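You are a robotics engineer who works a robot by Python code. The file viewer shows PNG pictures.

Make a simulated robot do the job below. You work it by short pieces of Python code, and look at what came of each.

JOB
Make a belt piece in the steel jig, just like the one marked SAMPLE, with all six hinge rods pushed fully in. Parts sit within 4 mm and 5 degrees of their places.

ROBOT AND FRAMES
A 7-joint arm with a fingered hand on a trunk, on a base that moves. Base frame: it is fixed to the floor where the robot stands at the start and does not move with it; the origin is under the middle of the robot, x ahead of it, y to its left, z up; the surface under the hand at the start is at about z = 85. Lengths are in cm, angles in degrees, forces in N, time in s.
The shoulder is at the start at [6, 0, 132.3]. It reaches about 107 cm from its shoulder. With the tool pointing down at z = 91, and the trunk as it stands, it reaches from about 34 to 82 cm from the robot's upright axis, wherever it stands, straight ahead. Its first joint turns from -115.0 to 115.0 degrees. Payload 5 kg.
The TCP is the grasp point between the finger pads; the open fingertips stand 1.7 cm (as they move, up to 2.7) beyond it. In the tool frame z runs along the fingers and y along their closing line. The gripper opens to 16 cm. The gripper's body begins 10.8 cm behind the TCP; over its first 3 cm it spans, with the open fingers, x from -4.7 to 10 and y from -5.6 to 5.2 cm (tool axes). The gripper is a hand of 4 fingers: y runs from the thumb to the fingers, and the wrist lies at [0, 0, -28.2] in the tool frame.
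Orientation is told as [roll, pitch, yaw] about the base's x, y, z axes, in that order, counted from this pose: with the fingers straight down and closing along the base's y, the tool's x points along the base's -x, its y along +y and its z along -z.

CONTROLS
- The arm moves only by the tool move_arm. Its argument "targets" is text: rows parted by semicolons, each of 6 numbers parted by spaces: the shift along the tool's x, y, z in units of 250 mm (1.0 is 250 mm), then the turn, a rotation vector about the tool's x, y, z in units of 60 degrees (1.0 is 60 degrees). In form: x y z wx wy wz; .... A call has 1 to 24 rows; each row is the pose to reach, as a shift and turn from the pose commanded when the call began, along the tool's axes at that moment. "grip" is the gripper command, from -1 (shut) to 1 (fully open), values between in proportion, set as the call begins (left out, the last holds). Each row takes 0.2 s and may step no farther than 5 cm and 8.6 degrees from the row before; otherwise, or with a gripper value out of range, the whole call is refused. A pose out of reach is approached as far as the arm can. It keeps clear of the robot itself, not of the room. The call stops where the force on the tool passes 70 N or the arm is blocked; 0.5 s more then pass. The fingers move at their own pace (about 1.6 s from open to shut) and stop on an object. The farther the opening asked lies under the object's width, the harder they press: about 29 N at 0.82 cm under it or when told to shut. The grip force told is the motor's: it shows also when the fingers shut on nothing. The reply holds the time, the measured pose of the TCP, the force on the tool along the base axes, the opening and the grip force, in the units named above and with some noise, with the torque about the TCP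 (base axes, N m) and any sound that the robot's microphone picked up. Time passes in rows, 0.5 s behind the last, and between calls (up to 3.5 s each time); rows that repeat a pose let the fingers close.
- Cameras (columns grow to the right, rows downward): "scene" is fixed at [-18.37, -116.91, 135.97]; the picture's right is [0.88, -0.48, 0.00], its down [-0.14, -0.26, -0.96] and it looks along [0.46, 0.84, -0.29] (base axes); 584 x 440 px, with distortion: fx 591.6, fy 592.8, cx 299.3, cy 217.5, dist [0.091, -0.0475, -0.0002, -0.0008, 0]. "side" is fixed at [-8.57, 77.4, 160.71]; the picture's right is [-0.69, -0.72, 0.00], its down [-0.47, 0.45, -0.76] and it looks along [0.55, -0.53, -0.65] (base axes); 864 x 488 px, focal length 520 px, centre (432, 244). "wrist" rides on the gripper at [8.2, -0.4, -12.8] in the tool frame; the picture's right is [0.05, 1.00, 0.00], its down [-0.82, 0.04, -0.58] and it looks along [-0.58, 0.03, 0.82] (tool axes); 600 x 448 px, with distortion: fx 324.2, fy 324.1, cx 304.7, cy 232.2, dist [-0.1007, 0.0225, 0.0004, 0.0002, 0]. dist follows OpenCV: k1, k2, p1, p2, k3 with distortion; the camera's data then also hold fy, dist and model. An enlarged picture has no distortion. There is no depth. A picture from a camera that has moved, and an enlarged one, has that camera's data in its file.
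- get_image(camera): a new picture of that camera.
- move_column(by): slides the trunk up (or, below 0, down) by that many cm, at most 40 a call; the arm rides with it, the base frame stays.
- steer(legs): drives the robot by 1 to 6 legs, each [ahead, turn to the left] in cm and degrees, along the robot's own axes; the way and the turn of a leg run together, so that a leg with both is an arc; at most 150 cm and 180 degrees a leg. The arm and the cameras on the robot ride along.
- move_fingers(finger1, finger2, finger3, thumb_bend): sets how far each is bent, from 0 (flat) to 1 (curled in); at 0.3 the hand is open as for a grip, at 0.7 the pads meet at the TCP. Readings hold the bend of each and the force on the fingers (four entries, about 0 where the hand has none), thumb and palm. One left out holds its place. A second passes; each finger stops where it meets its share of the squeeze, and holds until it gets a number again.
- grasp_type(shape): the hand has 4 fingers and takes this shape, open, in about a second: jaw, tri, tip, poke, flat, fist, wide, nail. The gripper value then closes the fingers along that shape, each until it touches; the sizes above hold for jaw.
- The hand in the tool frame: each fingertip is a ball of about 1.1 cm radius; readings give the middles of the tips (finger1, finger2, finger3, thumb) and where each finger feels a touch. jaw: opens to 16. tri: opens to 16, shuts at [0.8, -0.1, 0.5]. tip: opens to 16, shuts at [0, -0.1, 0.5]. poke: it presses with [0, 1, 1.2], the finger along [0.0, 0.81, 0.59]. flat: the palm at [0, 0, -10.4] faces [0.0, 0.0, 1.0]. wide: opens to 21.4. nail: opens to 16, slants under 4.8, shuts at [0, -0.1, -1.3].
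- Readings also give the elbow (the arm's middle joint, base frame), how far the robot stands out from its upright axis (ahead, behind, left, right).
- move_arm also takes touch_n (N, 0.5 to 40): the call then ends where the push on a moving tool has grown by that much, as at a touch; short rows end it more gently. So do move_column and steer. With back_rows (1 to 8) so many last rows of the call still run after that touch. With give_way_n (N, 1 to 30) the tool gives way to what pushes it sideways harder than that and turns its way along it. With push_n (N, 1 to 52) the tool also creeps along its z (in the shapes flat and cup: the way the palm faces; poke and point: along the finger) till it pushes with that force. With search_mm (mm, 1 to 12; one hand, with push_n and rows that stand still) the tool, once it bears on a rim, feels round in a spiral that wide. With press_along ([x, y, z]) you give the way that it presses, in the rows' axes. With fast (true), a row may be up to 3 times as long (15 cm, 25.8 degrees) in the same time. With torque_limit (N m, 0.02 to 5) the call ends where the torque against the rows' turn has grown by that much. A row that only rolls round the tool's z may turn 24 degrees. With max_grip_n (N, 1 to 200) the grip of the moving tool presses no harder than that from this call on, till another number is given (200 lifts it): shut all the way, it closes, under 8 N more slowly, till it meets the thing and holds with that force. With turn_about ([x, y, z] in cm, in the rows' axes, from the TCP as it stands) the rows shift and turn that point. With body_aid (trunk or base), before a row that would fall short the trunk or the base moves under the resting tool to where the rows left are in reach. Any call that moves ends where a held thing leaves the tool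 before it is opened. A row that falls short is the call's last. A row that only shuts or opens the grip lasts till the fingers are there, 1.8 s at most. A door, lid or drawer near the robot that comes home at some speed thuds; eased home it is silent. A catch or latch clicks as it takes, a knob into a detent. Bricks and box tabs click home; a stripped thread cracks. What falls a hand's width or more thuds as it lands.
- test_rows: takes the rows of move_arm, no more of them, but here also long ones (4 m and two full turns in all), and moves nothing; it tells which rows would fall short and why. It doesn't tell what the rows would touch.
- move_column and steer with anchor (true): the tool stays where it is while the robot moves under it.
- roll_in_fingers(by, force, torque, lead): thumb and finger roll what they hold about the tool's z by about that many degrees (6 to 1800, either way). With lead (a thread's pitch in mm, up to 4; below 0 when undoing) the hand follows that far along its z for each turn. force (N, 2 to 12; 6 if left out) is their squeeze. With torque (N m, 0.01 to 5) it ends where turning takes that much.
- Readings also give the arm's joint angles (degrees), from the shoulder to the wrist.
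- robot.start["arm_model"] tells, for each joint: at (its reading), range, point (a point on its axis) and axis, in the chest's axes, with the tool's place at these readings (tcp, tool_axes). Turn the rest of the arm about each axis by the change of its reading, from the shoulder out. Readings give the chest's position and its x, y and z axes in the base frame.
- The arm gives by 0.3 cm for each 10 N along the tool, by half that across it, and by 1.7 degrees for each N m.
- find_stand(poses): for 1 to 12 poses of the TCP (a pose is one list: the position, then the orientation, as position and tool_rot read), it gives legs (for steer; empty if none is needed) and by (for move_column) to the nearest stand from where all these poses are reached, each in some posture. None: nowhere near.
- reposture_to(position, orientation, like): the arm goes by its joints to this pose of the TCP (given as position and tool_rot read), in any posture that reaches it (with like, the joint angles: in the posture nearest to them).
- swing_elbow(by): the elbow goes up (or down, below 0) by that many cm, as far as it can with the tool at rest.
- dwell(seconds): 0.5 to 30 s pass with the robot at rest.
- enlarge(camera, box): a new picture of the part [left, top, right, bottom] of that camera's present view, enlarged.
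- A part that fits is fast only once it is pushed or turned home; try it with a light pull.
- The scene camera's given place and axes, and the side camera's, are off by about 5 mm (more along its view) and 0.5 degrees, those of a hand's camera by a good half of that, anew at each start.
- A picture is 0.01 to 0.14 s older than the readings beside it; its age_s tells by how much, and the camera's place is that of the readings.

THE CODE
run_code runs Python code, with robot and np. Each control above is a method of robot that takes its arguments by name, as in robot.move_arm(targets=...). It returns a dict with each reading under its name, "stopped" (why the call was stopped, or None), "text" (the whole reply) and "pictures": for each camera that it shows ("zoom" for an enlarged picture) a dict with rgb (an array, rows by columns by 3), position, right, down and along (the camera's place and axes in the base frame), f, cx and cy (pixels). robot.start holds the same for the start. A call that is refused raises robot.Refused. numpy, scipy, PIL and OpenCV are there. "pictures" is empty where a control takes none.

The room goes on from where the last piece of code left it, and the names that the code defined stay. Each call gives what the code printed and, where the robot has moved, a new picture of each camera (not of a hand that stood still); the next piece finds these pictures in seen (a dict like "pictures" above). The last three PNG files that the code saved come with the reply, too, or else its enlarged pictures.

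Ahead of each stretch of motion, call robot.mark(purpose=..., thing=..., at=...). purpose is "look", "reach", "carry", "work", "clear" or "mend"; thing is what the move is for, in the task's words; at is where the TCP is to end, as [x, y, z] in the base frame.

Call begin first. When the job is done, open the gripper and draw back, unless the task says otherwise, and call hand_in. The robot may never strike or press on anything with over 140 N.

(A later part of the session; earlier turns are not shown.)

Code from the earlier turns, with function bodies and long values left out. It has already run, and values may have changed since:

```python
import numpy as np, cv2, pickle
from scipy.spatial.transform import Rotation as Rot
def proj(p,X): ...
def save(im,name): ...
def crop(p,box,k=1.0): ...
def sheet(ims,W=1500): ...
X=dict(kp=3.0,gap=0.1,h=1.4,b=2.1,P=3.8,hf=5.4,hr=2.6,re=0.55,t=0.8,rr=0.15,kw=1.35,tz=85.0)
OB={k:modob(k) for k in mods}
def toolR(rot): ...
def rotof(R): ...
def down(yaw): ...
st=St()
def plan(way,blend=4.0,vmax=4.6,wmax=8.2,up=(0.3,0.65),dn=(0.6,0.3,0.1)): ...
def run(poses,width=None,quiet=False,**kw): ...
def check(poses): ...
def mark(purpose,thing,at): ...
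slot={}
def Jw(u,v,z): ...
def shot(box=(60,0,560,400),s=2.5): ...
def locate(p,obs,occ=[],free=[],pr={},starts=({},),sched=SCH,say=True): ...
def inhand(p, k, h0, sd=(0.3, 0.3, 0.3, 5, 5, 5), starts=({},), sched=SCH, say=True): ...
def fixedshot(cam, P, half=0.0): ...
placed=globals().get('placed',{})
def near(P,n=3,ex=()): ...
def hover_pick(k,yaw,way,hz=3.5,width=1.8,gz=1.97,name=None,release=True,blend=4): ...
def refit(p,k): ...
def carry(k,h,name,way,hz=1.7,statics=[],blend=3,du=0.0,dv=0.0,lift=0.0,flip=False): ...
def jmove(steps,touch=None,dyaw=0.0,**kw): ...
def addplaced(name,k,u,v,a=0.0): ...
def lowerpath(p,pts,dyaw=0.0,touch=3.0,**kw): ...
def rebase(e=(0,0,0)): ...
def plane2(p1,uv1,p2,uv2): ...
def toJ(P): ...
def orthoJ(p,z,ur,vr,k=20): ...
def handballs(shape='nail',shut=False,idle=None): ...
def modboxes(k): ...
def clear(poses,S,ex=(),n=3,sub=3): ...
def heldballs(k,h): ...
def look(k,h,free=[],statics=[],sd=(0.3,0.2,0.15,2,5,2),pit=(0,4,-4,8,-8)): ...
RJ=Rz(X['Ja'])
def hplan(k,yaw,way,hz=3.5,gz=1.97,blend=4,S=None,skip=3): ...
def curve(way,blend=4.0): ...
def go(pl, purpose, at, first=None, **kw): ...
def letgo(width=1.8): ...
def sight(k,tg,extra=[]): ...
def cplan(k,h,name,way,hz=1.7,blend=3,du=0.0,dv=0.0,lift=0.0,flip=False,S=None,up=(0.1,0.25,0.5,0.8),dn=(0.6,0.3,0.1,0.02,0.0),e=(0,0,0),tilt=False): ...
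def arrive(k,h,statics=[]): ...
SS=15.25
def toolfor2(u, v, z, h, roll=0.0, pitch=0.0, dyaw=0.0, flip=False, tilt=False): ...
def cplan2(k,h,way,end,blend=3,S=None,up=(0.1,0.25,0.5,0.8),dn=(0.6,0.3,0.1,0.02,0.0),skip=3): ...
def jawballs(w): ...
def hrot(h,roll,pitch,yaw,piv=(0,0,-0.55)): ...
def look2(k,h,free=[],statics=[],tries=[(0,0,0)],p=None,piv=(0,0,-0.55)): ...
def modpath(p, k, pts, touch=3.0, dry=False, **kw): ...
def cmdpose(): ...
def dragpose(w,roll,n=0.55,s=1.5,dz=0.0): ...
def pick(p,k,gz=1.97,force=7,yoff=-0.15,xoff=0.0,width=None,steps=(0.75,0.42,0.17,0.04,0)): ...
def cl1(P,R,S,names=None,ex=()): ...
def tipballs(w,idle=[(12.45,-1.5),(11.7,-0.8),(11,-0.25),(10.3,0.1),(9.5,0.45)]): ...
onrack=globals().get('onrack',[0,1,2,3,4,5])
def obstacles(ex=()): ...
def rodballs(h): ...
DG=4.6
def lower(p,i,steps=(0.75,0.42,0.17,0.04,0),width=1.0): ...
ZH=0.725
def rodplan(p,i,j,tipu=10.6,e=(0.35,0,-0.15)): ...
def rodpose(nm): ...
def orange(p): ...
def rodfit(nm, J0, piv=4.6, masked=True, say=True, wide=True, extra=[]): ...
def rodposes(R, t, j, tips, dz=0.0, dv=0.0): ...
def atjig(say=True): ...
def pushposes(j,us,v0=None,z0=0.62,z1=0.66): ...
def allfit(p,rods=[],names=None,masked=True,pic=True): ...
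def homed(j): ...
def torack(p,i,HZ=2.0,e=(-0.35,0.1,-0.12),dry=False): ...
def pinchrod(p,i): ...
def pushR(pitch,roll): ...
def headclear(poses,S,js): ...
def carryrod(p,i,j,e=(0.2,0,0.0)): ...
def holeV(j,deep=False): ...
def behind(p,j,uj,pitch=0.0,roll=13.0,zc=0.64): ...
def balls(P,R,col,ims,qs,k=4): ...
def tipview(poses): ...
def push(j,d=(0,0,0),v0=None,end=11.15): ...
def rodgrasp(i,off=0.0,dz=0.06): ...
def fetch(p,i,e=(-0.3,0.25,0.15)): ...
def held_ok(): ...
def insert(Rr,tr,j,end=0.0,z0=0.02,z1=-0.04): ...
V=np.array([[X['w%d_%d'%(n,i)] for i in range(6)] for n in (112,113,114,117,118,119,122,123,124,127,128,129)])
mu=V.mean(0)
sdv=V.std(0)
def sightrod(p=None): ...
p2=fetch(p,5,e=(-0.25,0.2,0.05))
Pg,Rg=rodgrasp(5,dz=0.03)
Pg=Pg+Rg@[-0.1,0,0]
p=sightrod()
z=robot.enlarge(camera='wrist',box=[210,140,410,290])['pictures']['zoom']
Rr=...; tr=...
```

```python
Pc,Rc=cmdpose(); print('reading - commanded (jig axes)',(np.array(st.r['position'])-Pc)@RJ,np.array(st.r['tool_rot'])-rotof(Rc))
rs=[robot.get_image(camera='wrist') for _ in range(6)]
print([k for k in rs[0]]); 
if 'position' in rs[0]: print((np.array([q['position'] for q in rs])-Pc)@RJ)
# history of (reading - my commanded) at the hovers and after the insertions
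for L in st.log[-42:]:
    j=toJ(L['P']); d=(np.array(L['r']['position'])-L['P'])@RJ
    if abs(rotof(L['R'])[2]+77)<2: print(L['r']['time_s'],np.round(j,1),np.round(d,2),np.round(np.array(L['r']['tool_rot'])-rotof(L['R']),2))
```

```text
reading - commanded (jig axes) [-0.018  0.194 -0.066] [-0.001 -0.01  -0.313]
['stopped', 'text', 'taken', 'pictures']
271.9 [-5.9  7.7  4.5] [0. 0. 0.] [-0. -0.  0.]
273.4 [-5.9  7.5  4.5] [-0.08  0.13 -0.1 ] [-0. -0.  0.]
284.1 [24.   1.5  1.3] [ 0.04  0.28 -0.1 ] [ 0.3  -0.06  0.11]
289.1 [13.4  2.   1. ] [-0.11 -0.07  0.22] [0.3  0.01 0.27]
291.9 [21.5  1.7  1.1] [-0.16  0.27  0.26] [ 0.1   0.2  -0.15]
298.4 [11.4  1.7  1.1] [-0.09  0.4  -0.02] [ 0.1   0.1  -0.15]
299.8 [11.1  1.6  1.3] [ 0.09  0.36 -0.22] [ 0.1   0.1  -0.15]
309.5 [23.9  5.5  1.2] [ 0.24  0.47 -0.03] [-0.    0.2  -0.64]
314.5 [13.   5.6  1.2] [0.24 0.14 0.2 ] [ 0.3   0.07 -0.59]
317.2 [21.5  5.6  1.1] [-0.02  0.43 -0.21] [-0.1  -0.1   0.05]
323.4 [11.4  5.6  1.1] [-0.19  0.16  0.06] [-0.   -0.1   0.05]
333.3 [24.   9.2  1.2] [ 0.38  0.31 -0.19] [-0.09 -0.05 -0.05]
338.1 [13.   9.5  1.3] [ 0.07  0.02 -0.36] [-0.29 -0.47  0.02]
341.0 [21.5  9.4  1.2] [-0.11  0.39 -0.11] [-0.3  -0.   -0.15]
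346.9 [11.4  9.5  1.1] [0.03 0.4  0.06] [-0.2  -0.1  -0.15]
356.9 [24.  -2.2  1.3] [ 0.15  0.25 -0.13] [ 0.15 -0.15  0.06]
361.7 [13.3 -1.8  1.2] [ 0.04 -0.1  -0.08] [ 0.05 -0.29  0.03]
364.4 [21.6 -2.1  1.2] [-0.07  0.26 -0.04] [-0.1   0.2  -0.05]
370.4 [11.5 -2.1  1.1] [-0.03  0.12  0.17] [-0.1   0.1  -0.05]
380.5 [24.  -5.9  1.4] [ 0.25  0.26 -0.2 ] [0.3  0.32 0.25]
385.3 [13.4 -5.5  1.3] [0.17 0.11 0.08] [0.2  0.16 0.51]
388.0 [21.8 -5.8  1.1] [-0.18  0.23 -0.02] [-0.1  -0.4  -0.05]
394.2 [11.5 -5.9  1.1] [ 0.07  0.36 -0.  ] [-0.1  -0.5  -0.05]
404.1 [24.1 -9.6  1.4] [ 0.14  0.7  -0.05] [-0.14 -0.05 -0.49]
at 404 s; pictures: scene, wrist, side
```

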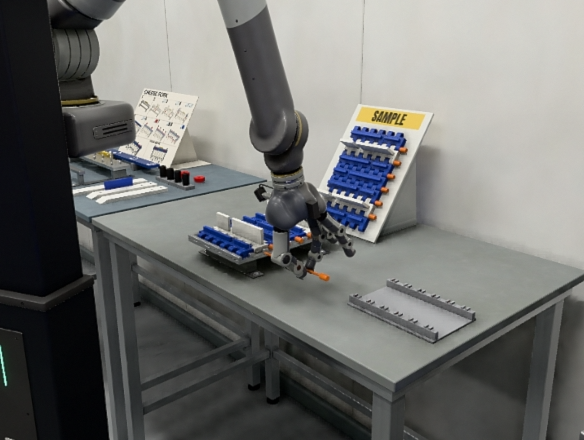

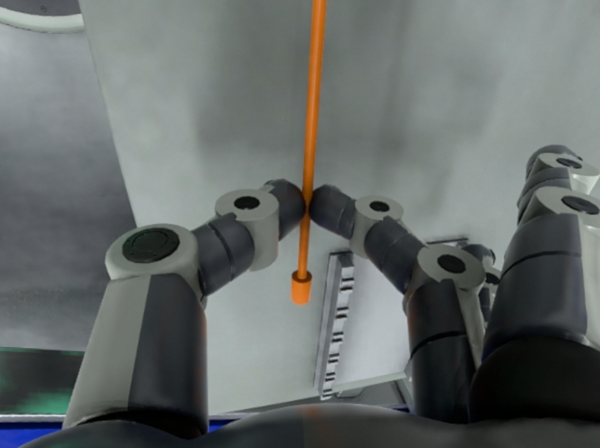

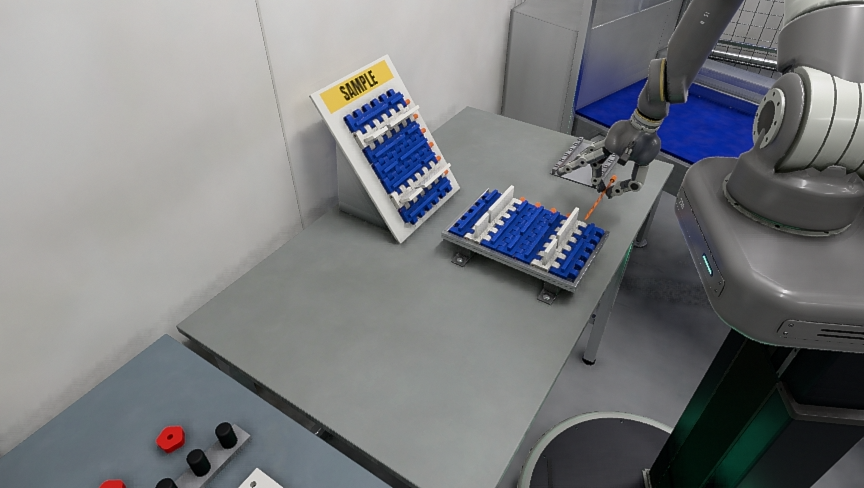

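```python
j=0; us=[10.2,9.5,8.5,7,5,3,1.4,0.5,0.15,0.1]
ps=[rodposes(Rr,tr,j,[u],dz=-0.02,dv=0.11+0.06*np.clip((8.5-u)/6,0,1))[0] for u in us]
c=clear([(st.P,st.R)]+ps,tipballs(0.15),(),n=3)
if c>0.3 and check(ps):
    mark('work',st.thing,ps[-1][0]); r=run(ps,touch_n=3)
    rodfit('H0',(toJ(st.P)[0]+4.4,holeV(0),ZH),wide=False); p=atjig()
```

```text
clearance: head 0.61 (row 10.0, at [3.  9.5 0.4]); lug 0.84 (row 10.0, at [3.  9.5 0.4]); 3R 1.04 (row 10.0, at [3.  9.5 0.4])
10 rows: every row is in reach
t 408.9 stop None | pos [32.21, -11.54, 91.03] [12.8, 0.6, -76.9] | cmd [ 31.7  -11.83  90.96] [ 12.85   0.77 -76.78] 
   F [-0.2, 1.1, -0.7] T [0.03, 0.02, 0.0] w 0.17 gf 8.8 ff [0.0, 7.3, 0.0, 0.0, 7.3, 0.0] 
   tips [[2.98, 10.77, -0.17], [0.05, 0.99, 0.53], [-3.02, 9.49, 0.56], [0.02, -1.31, 0.38]] q [94.5, 45.5, 18.3, 135.0, 22.4, -7.0, -74.6]
    touch : [None, [-0.1, 0.14, 0.52], None, [0.05, -0.38, 0.47]]
    joints allow a turn about the tool's z of : [300.0, -280.0]
H0 junction [17.746 -9.532  0.625] tip [-0.062 -9.557  0.618] yaw 0.08 dip 0.02 sd [0.049 0.041 0.074 0.278 0.432] ['side 45/45 0.35', 'scene 38/38 0.46']
w135 tool [ 31.933 -11.809  90.996] [ 12.674   0.751 -76.87 ] | minus cmd [0.235 0.021 0.031] [-0.173 -0.022 -0.085] | minus reading [-0.277 -0.269 -0.034]
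   J 89/99 0.73; 0R 60/60 0.52; 2R 49/49 0.82; 3R 57/57 0.46; 4R 30/30 0.54; 1R 49/49 0.57; 5R 4/4 0.17
pinch in the jig frame [13.398 -9.587  0.496]
at 409 s; pictures: scene, wrist, side, z1.png, z2.png
```

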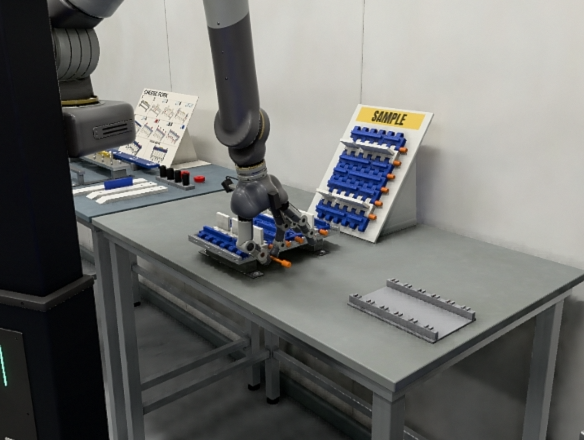

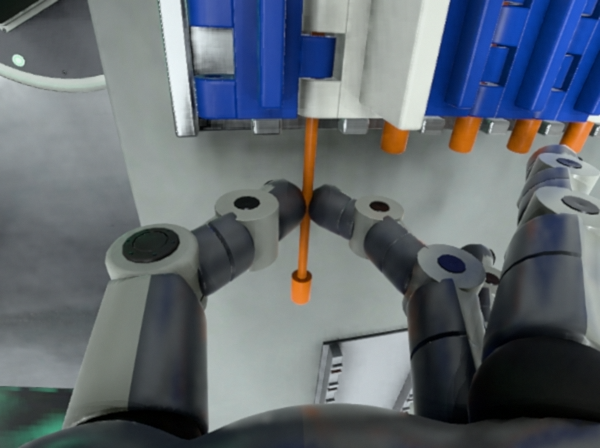

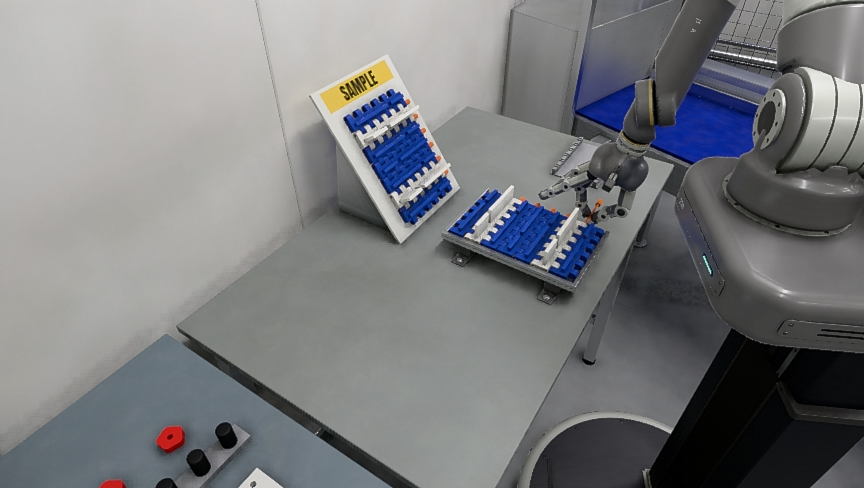

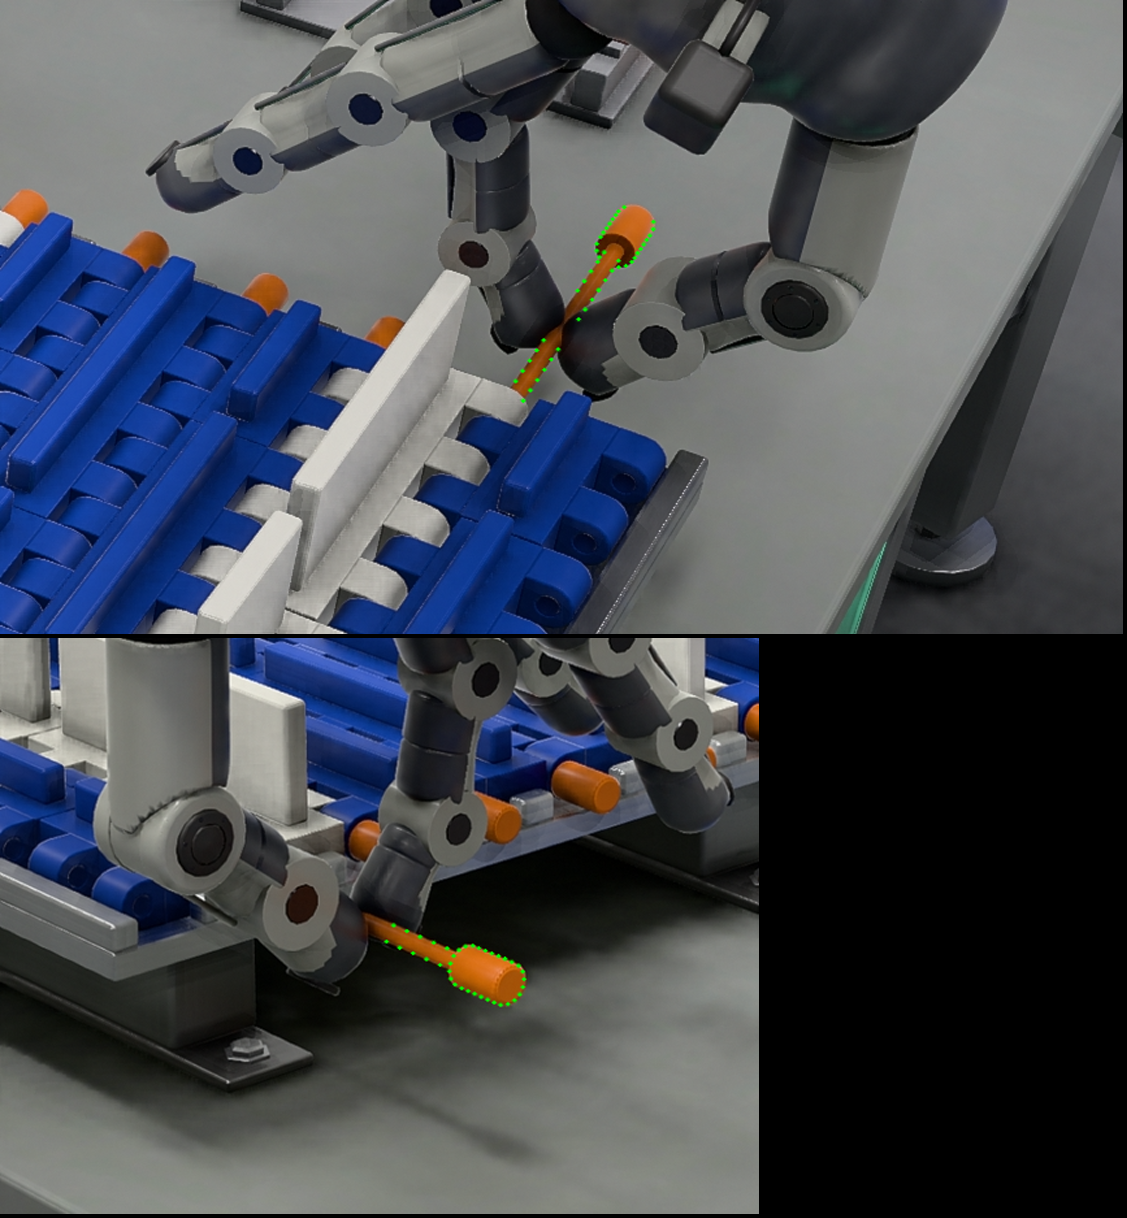

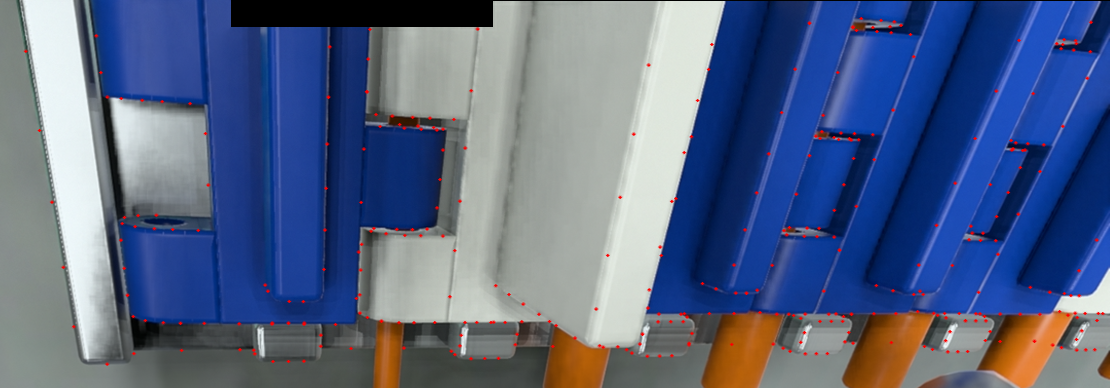

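```python
r=behind(p,0,17.75,pitch=3,roll=11,zc=0.70)
if r: tipview([(st.P,st.R),(np.array(r['position'])+[-0.2,-0.18,-0.03],toolR(r['tool_rot']))])
```

```text
clearance: head 1.82 (row 0.0, at [0.  2.7 0.5]); rail 1.97 (row 0.0, at [ 0.6 -4.  -1.7]); plate 2.30 (row 0.0, at [ 0.  -2.5  0.7])
8 rows: every row is in reach
t 411.6 stop None | pos [33.96, -19.37, 91.21] [11.2, 3.0, -77.4] | cmd [ 33.59 -19.5   91.17] [ 11.     3.   -77.25] 
   F [-0.3, 0.1, -0.6] T [-0.01, 0.01, -0.01] w 2.34 gf 0.0 ff [0.0, 0.1, 0.0, 0.0, 0.0, 0.0] 
   tips [[3.05, 12.25, -1.25], [0.0, 2.23, 0.58], [-3.06, 12.38, -1.51], [0.03, -2.5, 0.37]] q [93.1, 46.4, 10.6, 122.7, 20.2, 10.3, -84.0]
    joints allow a turn about the tool's z of : [310.0, -160.0]
H0 junction [17.128 -9.553  0.949] tip [-0.68  -9.612  0.962] yaw 0.19 dip -0.04 sd [0.101 0.046 0.084 0.29  0.434] ['side 47/54 0.48', 'scene 3/11 0.26']
push point by reading [21.31 -9.38  0.71] by command [21.25  -9.571  0.7  ]
at 412 s; pictures: scene, wrist, side, z1.png, z2.png, z3.png
```

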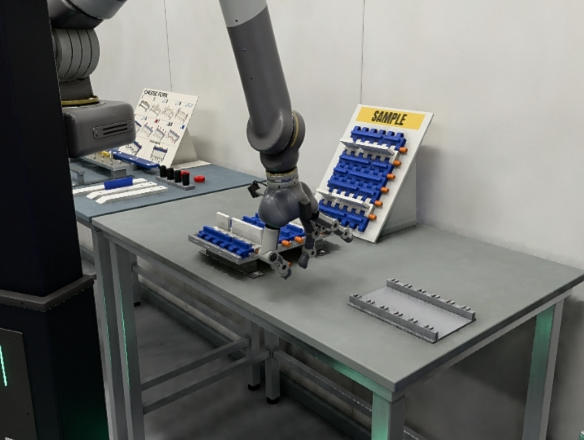

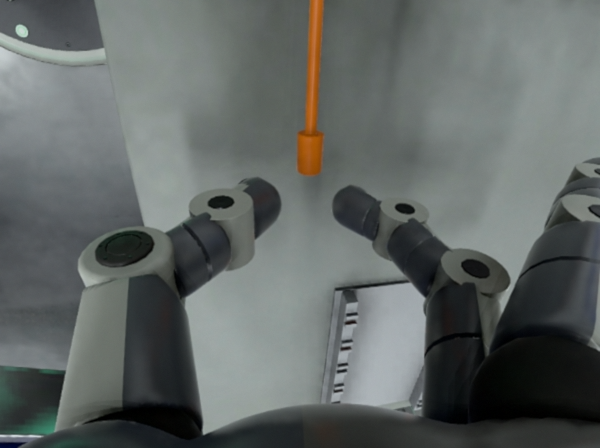

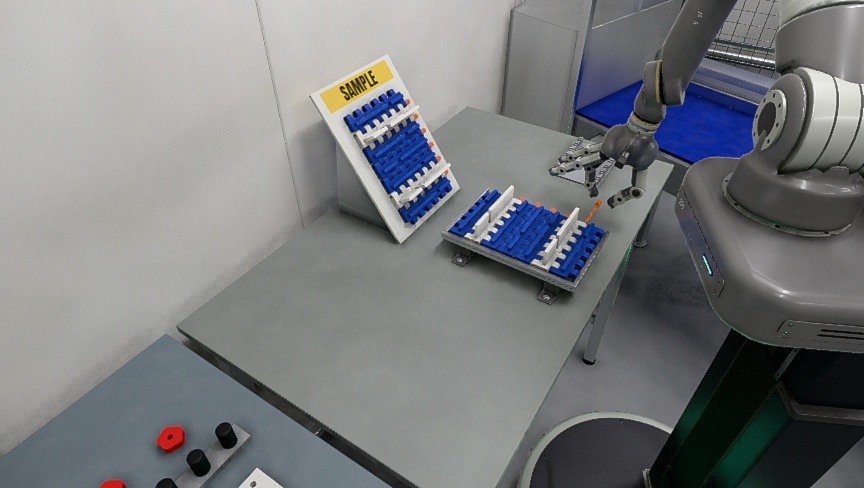

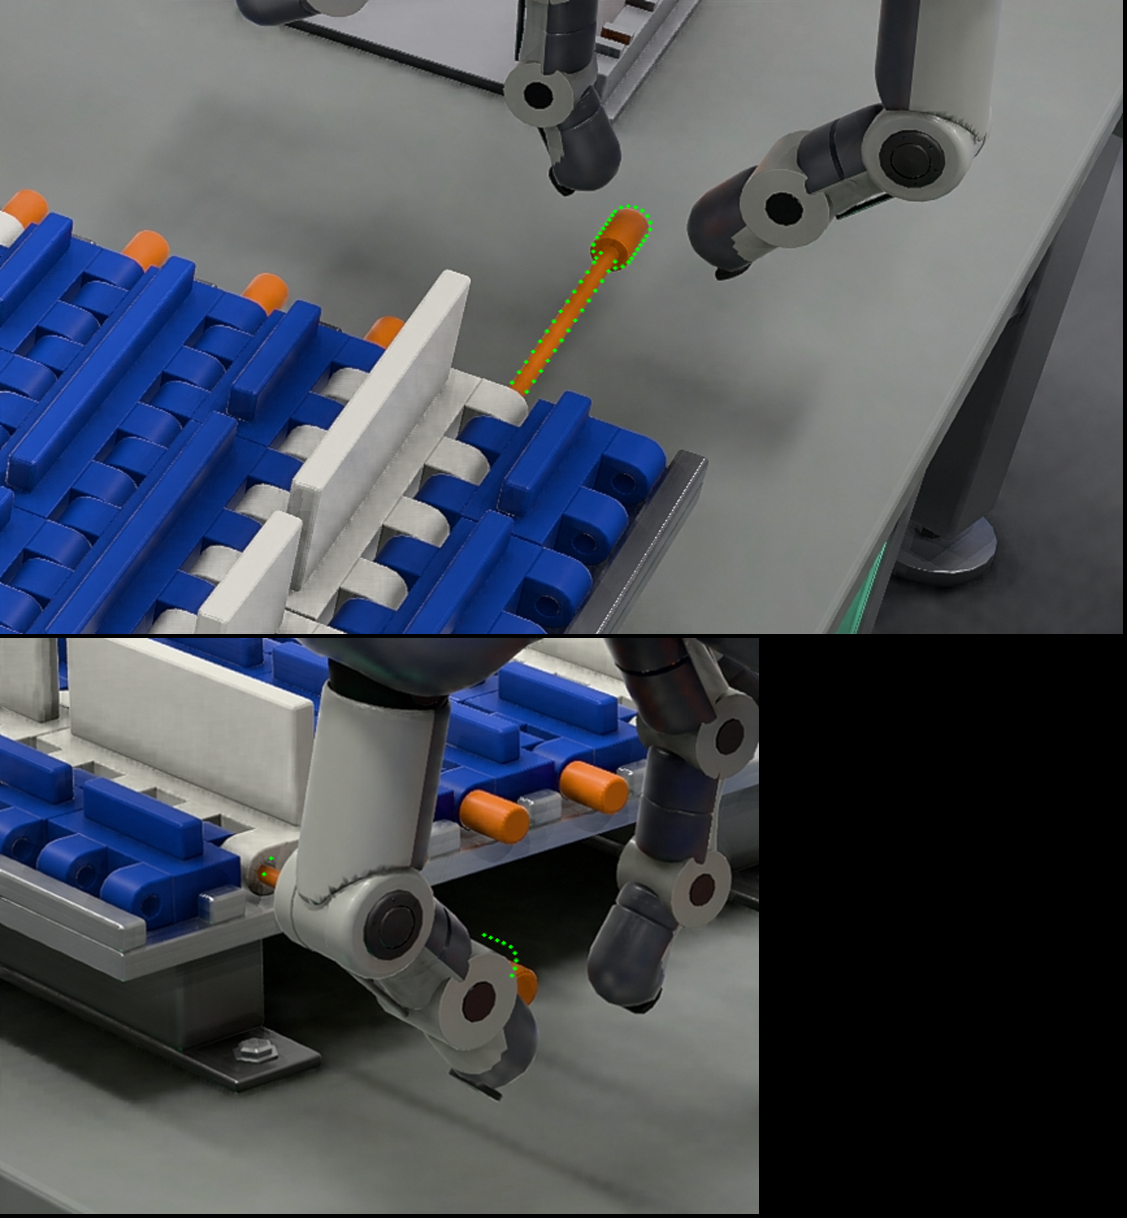

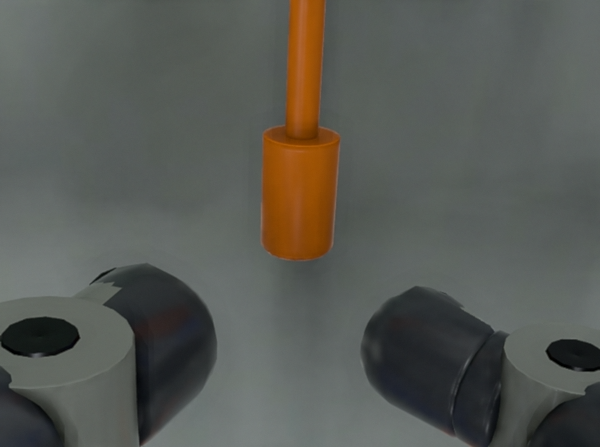

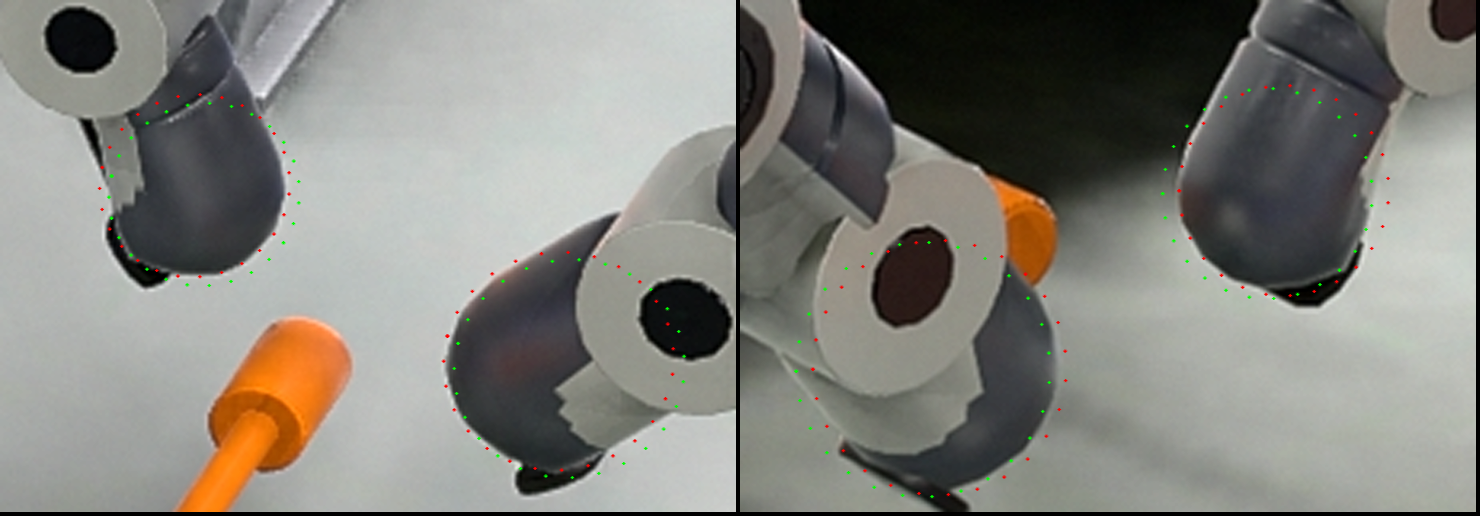

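```python
p=push(0,d=(0.03,0.05,0.02),v0=-9.46,end=11.17)
```

```text
clearance: plate 0.60 (row 10.0, at [ 0.  -1.5  0.4]); lug 0.73 (row 10.0, at [ 0.  -1.5  0.4]); head 0.74 (row 10.0, at [ 0.   2.6 -0.5])
15 rows: every row is in reach
t 417.9 stop None | pos [31.63, -9.6, 91.02] [11.1, 3.0, -77.3] | cmd [31.38 -9.67 91.13] [ 11.     3.   -77.25] 
   F [0.1, -0.6, 0.9] T [0.01, 0.0, -0.02] w 0.45 gf 0.1 ff [0.1, 0.4, 0.0, 0.0, 0.8, 0.0] 
   tips [[3.02, 12.38, -1.53], [0.01, 1.21, 0.59], [-2.99, 12.5, -1.45], [0.0, -1.49, 0.39]] q [91.8, 45.0, 17.5, 135.6, 25.9, -4.6, -76.2]
    touch : [None, [0.6, 0.52, 0.64], None, [0.69, -0.46, 0.45]]
    joints allow a turn about the tool's z of : [300.0, -290.0]
pinch in the jig frame [11.295 -9.689  0.504]
  0L(-0.05,-0.13,0.0) 0R(-0.04,-0.07,0.1) 1L(-0.07,-0.11,-0.4) 1R(-0.14,-0.04,-0.3) 2L(-0.07,-0.03,0.3) 2R(-0.15,0.03,0.1) 3L(-0.06,-0.07,0.2) 3R(-0.15,-0.01,0.4) 4L(-0.07,-0.07,0.2) 4R(-0.15,0.01,-0.2) 5L(-0.07,-0.08,0.3) 5R(-0.14,0.01,-0.1) 6L(-0.06,0.05,-0.0) 6R(-0.16,0.06,-0.6)
   H3 junction [8.818 1.804 0.675] belt side 8.81 gap 0.01 ['side 14/14 0.89', 'scene 28/28 0.43', 'w136 20/20 0.41']
   H4 junction [8.748 5.666 0.653] belt side 8.82 gap -0.07 ['side 12/12 0.35', 'scene 27/28 0.28', 'w136 7/7 0.50']
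   H5 junction [8.798 9.557 0.676] belt side 8.80 gap 0.00 ['scene 23/23 0.23']
   H2 junction [ 8.779 -1.894  0.66 ] belt side 8.81 gap -0.03 ['side 12/14 1.17', 'scene 23/23 0.36', 'w136 19/19 0.25']
   H1 junction [ 8.816 -5.666  0.593] belt side 8.80 gap 0.02 ['side 7/9 0.31', 'w136 13/13 0.69']
   H0 junction [ 8.788 -9.609  0.631] belt side 8.82 gap -0.03 ['side 13/14 0.28', 'scene 3/3 0.48', 'w136 20/20 0.62']
push point [11.256 -9.603  0.535]
at 418 s; pictures: scene, wrist, side, z2.png, z1.png
```

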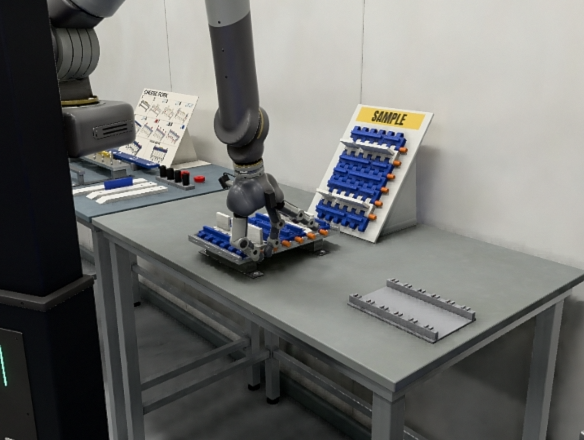

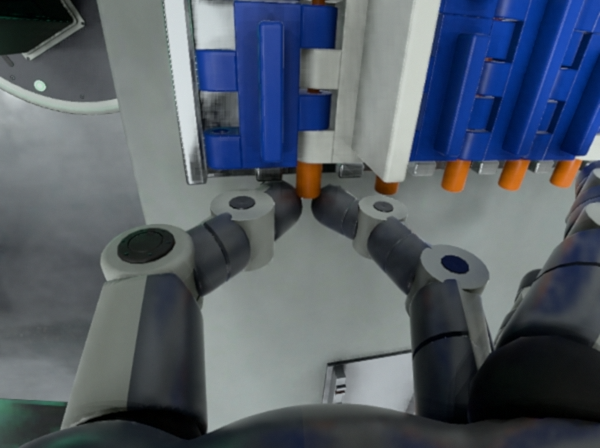

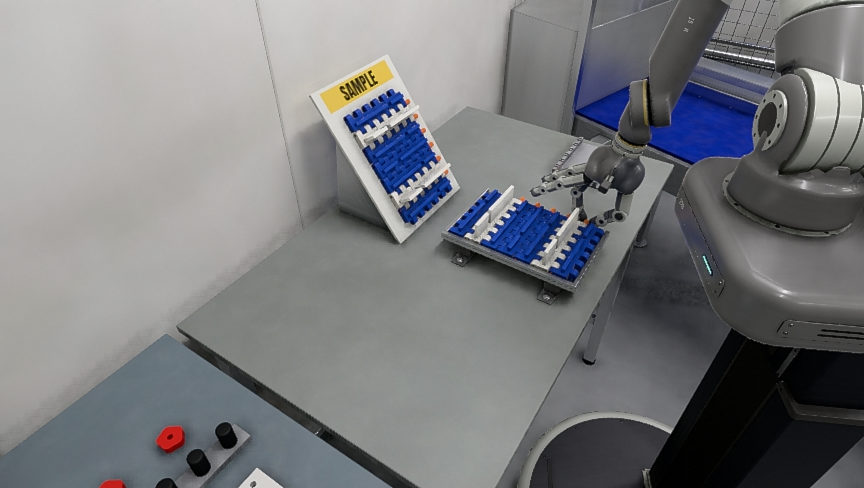

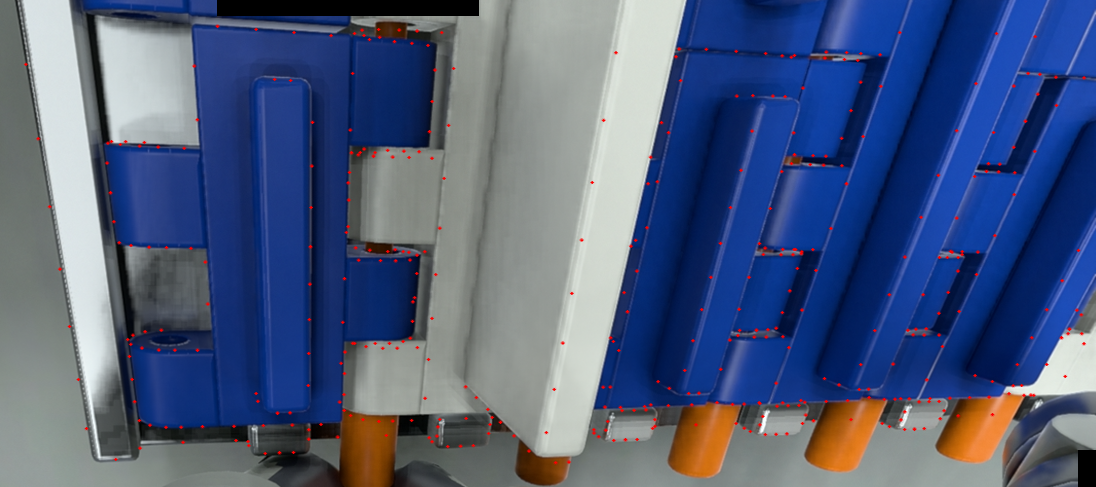

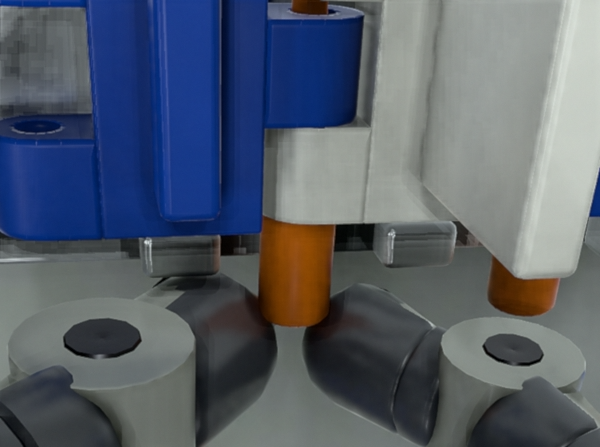

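```python
st.P,st.R=p['tool']; Pe=Jw(27,-7,17); Re=down(X['Ja'])
pl=plan([(st.P+RJ@[6,0,0.8],st.R),(Pe,Re)],blend=3.0,up=(0.12,0.35,0.7),dn=(0.7,0.4,0.15))
for P,R in pl: print(np.round(toJ(P),1),np.round(rotof(R),1))
c=min(clear(pl[1:4],tipballs(1.2,idle=[(12.45,-1.5)]),(),n=2),*[clear(pl[3:],tipballs(w,idle=[(12.45,-1.5)]),(),n=2) for w in (4,9,16)])
if c>0.5 and check(pl):
    mark('clear','belt piece',Pe); r=run(pl[:4],width=1.2,quiet=True)
    if not r['stopped']: r=run(pl[4:],width=16)
    f=allfit(None,['H%d'%j for j in range(6)])
```

```text
[12.  -9.7  1.1] [ 11.2   3.  -77.3]
[13.5 -9.7  1.3] [ 11.2   3.  -77.3]
[16.5 -9.7  2. ] [ 10.9   3.  -77.3]
[19.5 -9.1  5. ] [  8.8   2.4 -77.3]
[21.8 -8.5  8.7] [  6.1   1.6 -77.4]
[24.1 -7.8 12.4] [  3.4   0.9 -77.3]
[25.7 -7.4 15. ] [  1.5   0.4 -77.3]
[26.7 -7.1 16.4] [  0.4   0.1 -77.3]
[27. -7. 17.] [  0.    0.  -77.3]
   clearance: head 1.81 (row 0.0, at [ 0.  -1.9  0.6]); rail 2.14 (row 0.0, at [ 0.6 -3.4 -1.7])
   clearance: table 7.29 (row 0.0, at [ 0.  -3.3  0.9]); head 8.01 (row 0.0, at [ 0.  -3.3  0.9])
   clearance: table 6.52 (row 0.0, at [ 0.  -5.8  1.3]); head 8.26 (row 0.0, at [0.  5.6 1.5])
   clearance: table 5.98 (row 0.0, at [ 0.  -9.3  1.3]); head 8.33 (row 0.0, at [ 3.  12.4 -1.5])
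9 rows: every row is in reach
t 421.0 stop None | pos [37.62, -24.18, 107.11] [0.0, 0.3, -77.4] | cmd [ 37.44 -24.3  107.  ] [  0.     0.   -77.25] 
   F [-0.5, 0.7, 0.1] T [-0.03, 0.01, -0.01] w 16.0 gf 0.0 ff [0.0, 0.0, 0.0, 0.0, 0.0, 0.0] 
   tips [[3.02, 12.38, -1.53], [-0.01, 9.04, 0.62], [-2.99, 12.5, -1.45], [0.03, -9.11, 0.53]] q [68.2, 30.7, -12.0, 111.9, -1.6, 44.7, -71.1]
    joints allow a turn about the tool's z of : [340.0, -130.0]
  0L(-0.05,-0.12,0.1) 0R(-0.05,-0.07,0.2) 1L(-0.07,-0.11,-0.3) 1R(-0.14,-0.05,-0.3) 2L(-0.07,-0.03,0.3) 2R(-0.16,0.04,0.2) 3L(-0.06,-0.07,0.2) 3R(-0.13,-0.01,0.4) 4L(-0.08,-0.07,0.2) 4R(-0.17,0.02,-0.2) 5L(-0.09,-0.09,0.2) 5R(-0.14,0.01,-0.1) 6L(-0.06,0.05,-0.0) 6R(-0.16,0.06,-0.7)
   H0 junction [ 8.74  -9.585  0.649] belt side 8.82 gap -0.08 ['side 14/14 0.54', 'scene 28/28 0.24']
   H1 junction [ 8.748 -5.692  0.664] belt side 8.79 gap -0.04 ['side 9/9 0.24', 'scene 28/28 0.40']
   H2 junction [ 8.757 -1.88   0.663] belt side 8.83 gap -0.07 ['side 13/14 0.11', 'scene 25/25 0.36']
   H3 junction [8.792 1.836 0.667] belt side 8.78 gap 0.01 ['side 14/14 0.51', 'scene 28/28 0.38']
   H4 junction [8.74  5.68  0.648] belt side 8.81 gap -0.08 ['side 14/14 0.20', 'scene 28/28 0.25']
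   H5 junction [8.778 9.533 0.685] belt side 8.79 gap -0.01 ['scene 28/28 0.40']
at 421 s; pictures: scene, wrist, side, z3.png
```

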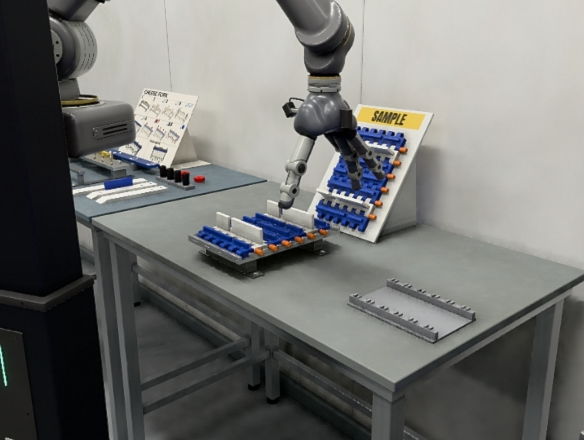

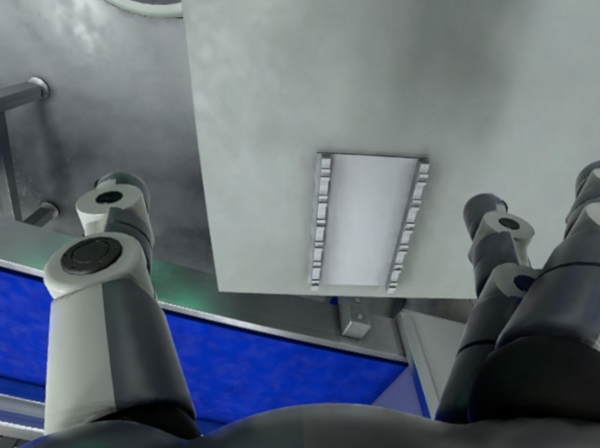

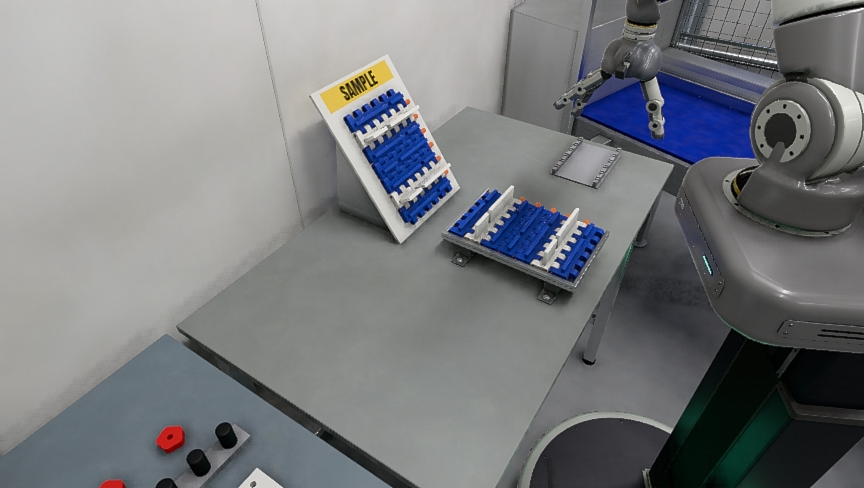

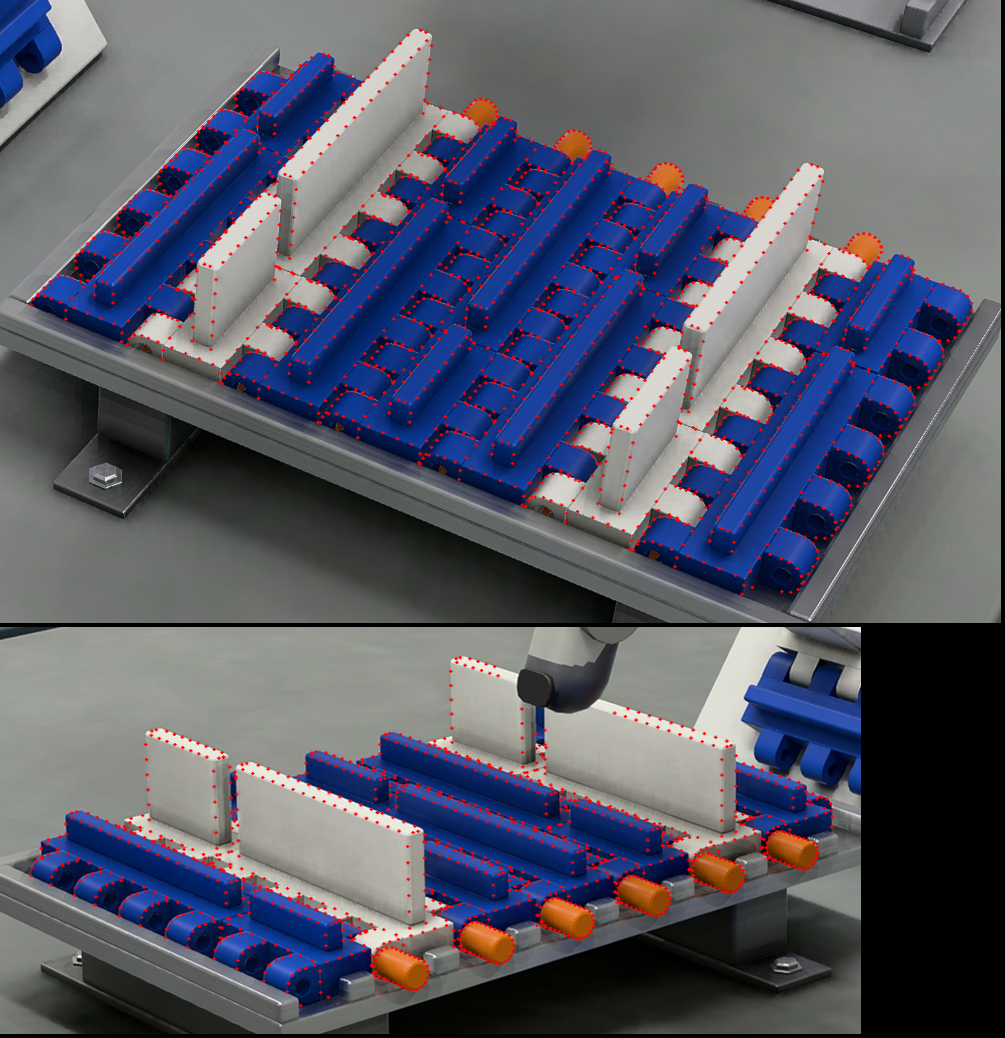

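```python
Rb=Rot.from_euler('x',54.8,degrees=True).as_matrix(); b0=np.array([0,23.8,-4.5])
SP=np.array([Jw(*(b0+Rb@[u,SS+v,z])) for u in (-9.5,11.5) for v in (-14.5,14.5) for z in (0,4)]); BP=np.array([Jw(u,v,z) for u in (-9.5,12) for v in (-14.5,14.5) for z in (0,5)])
a=fixedshot('side',SP); b=fixedshot('side',BP); save(sheet([a['rgb'],b['rgb']],2000),'z1.png')
a=fixedshot('scene',SP); b=fixedshot('scene',BP); save(sheet([a['rgb'],b['rgb']],2000),'z2.png')
q=fixedshot('side',np.array([Jw(-9,-11,0.7),Jw(-9,11,0.7)])); pc=q['cf'](q,X); ims=[]
for j in range(6):
    uv=proj(pc,Jw(-9,(j-2.5)*3.8,0.8)); c=crop(q,[uv[0]-35,uv[1]-35,uv[0]+35,uv[1]+30],3.5); ims.append(np.clip(255*(c['rgb']/255.)**0.6,0,255).astype(np.uint8))
save(sheet(ims,1600),'z3.png')
print('largest shift %.2f cm, largest turn %.1f deg'%(max(np.hypot(X[n+'u']-slot[n][0],X[n+'v']-slot[n][1]) for n in placed),max(abs(X[n+'a']) for n in placed)))
```

```text
largest shift 0.17 cm, largest turn 0.7 deg
at 421 s; pictures: z1.png, z2.png, z3.png
```

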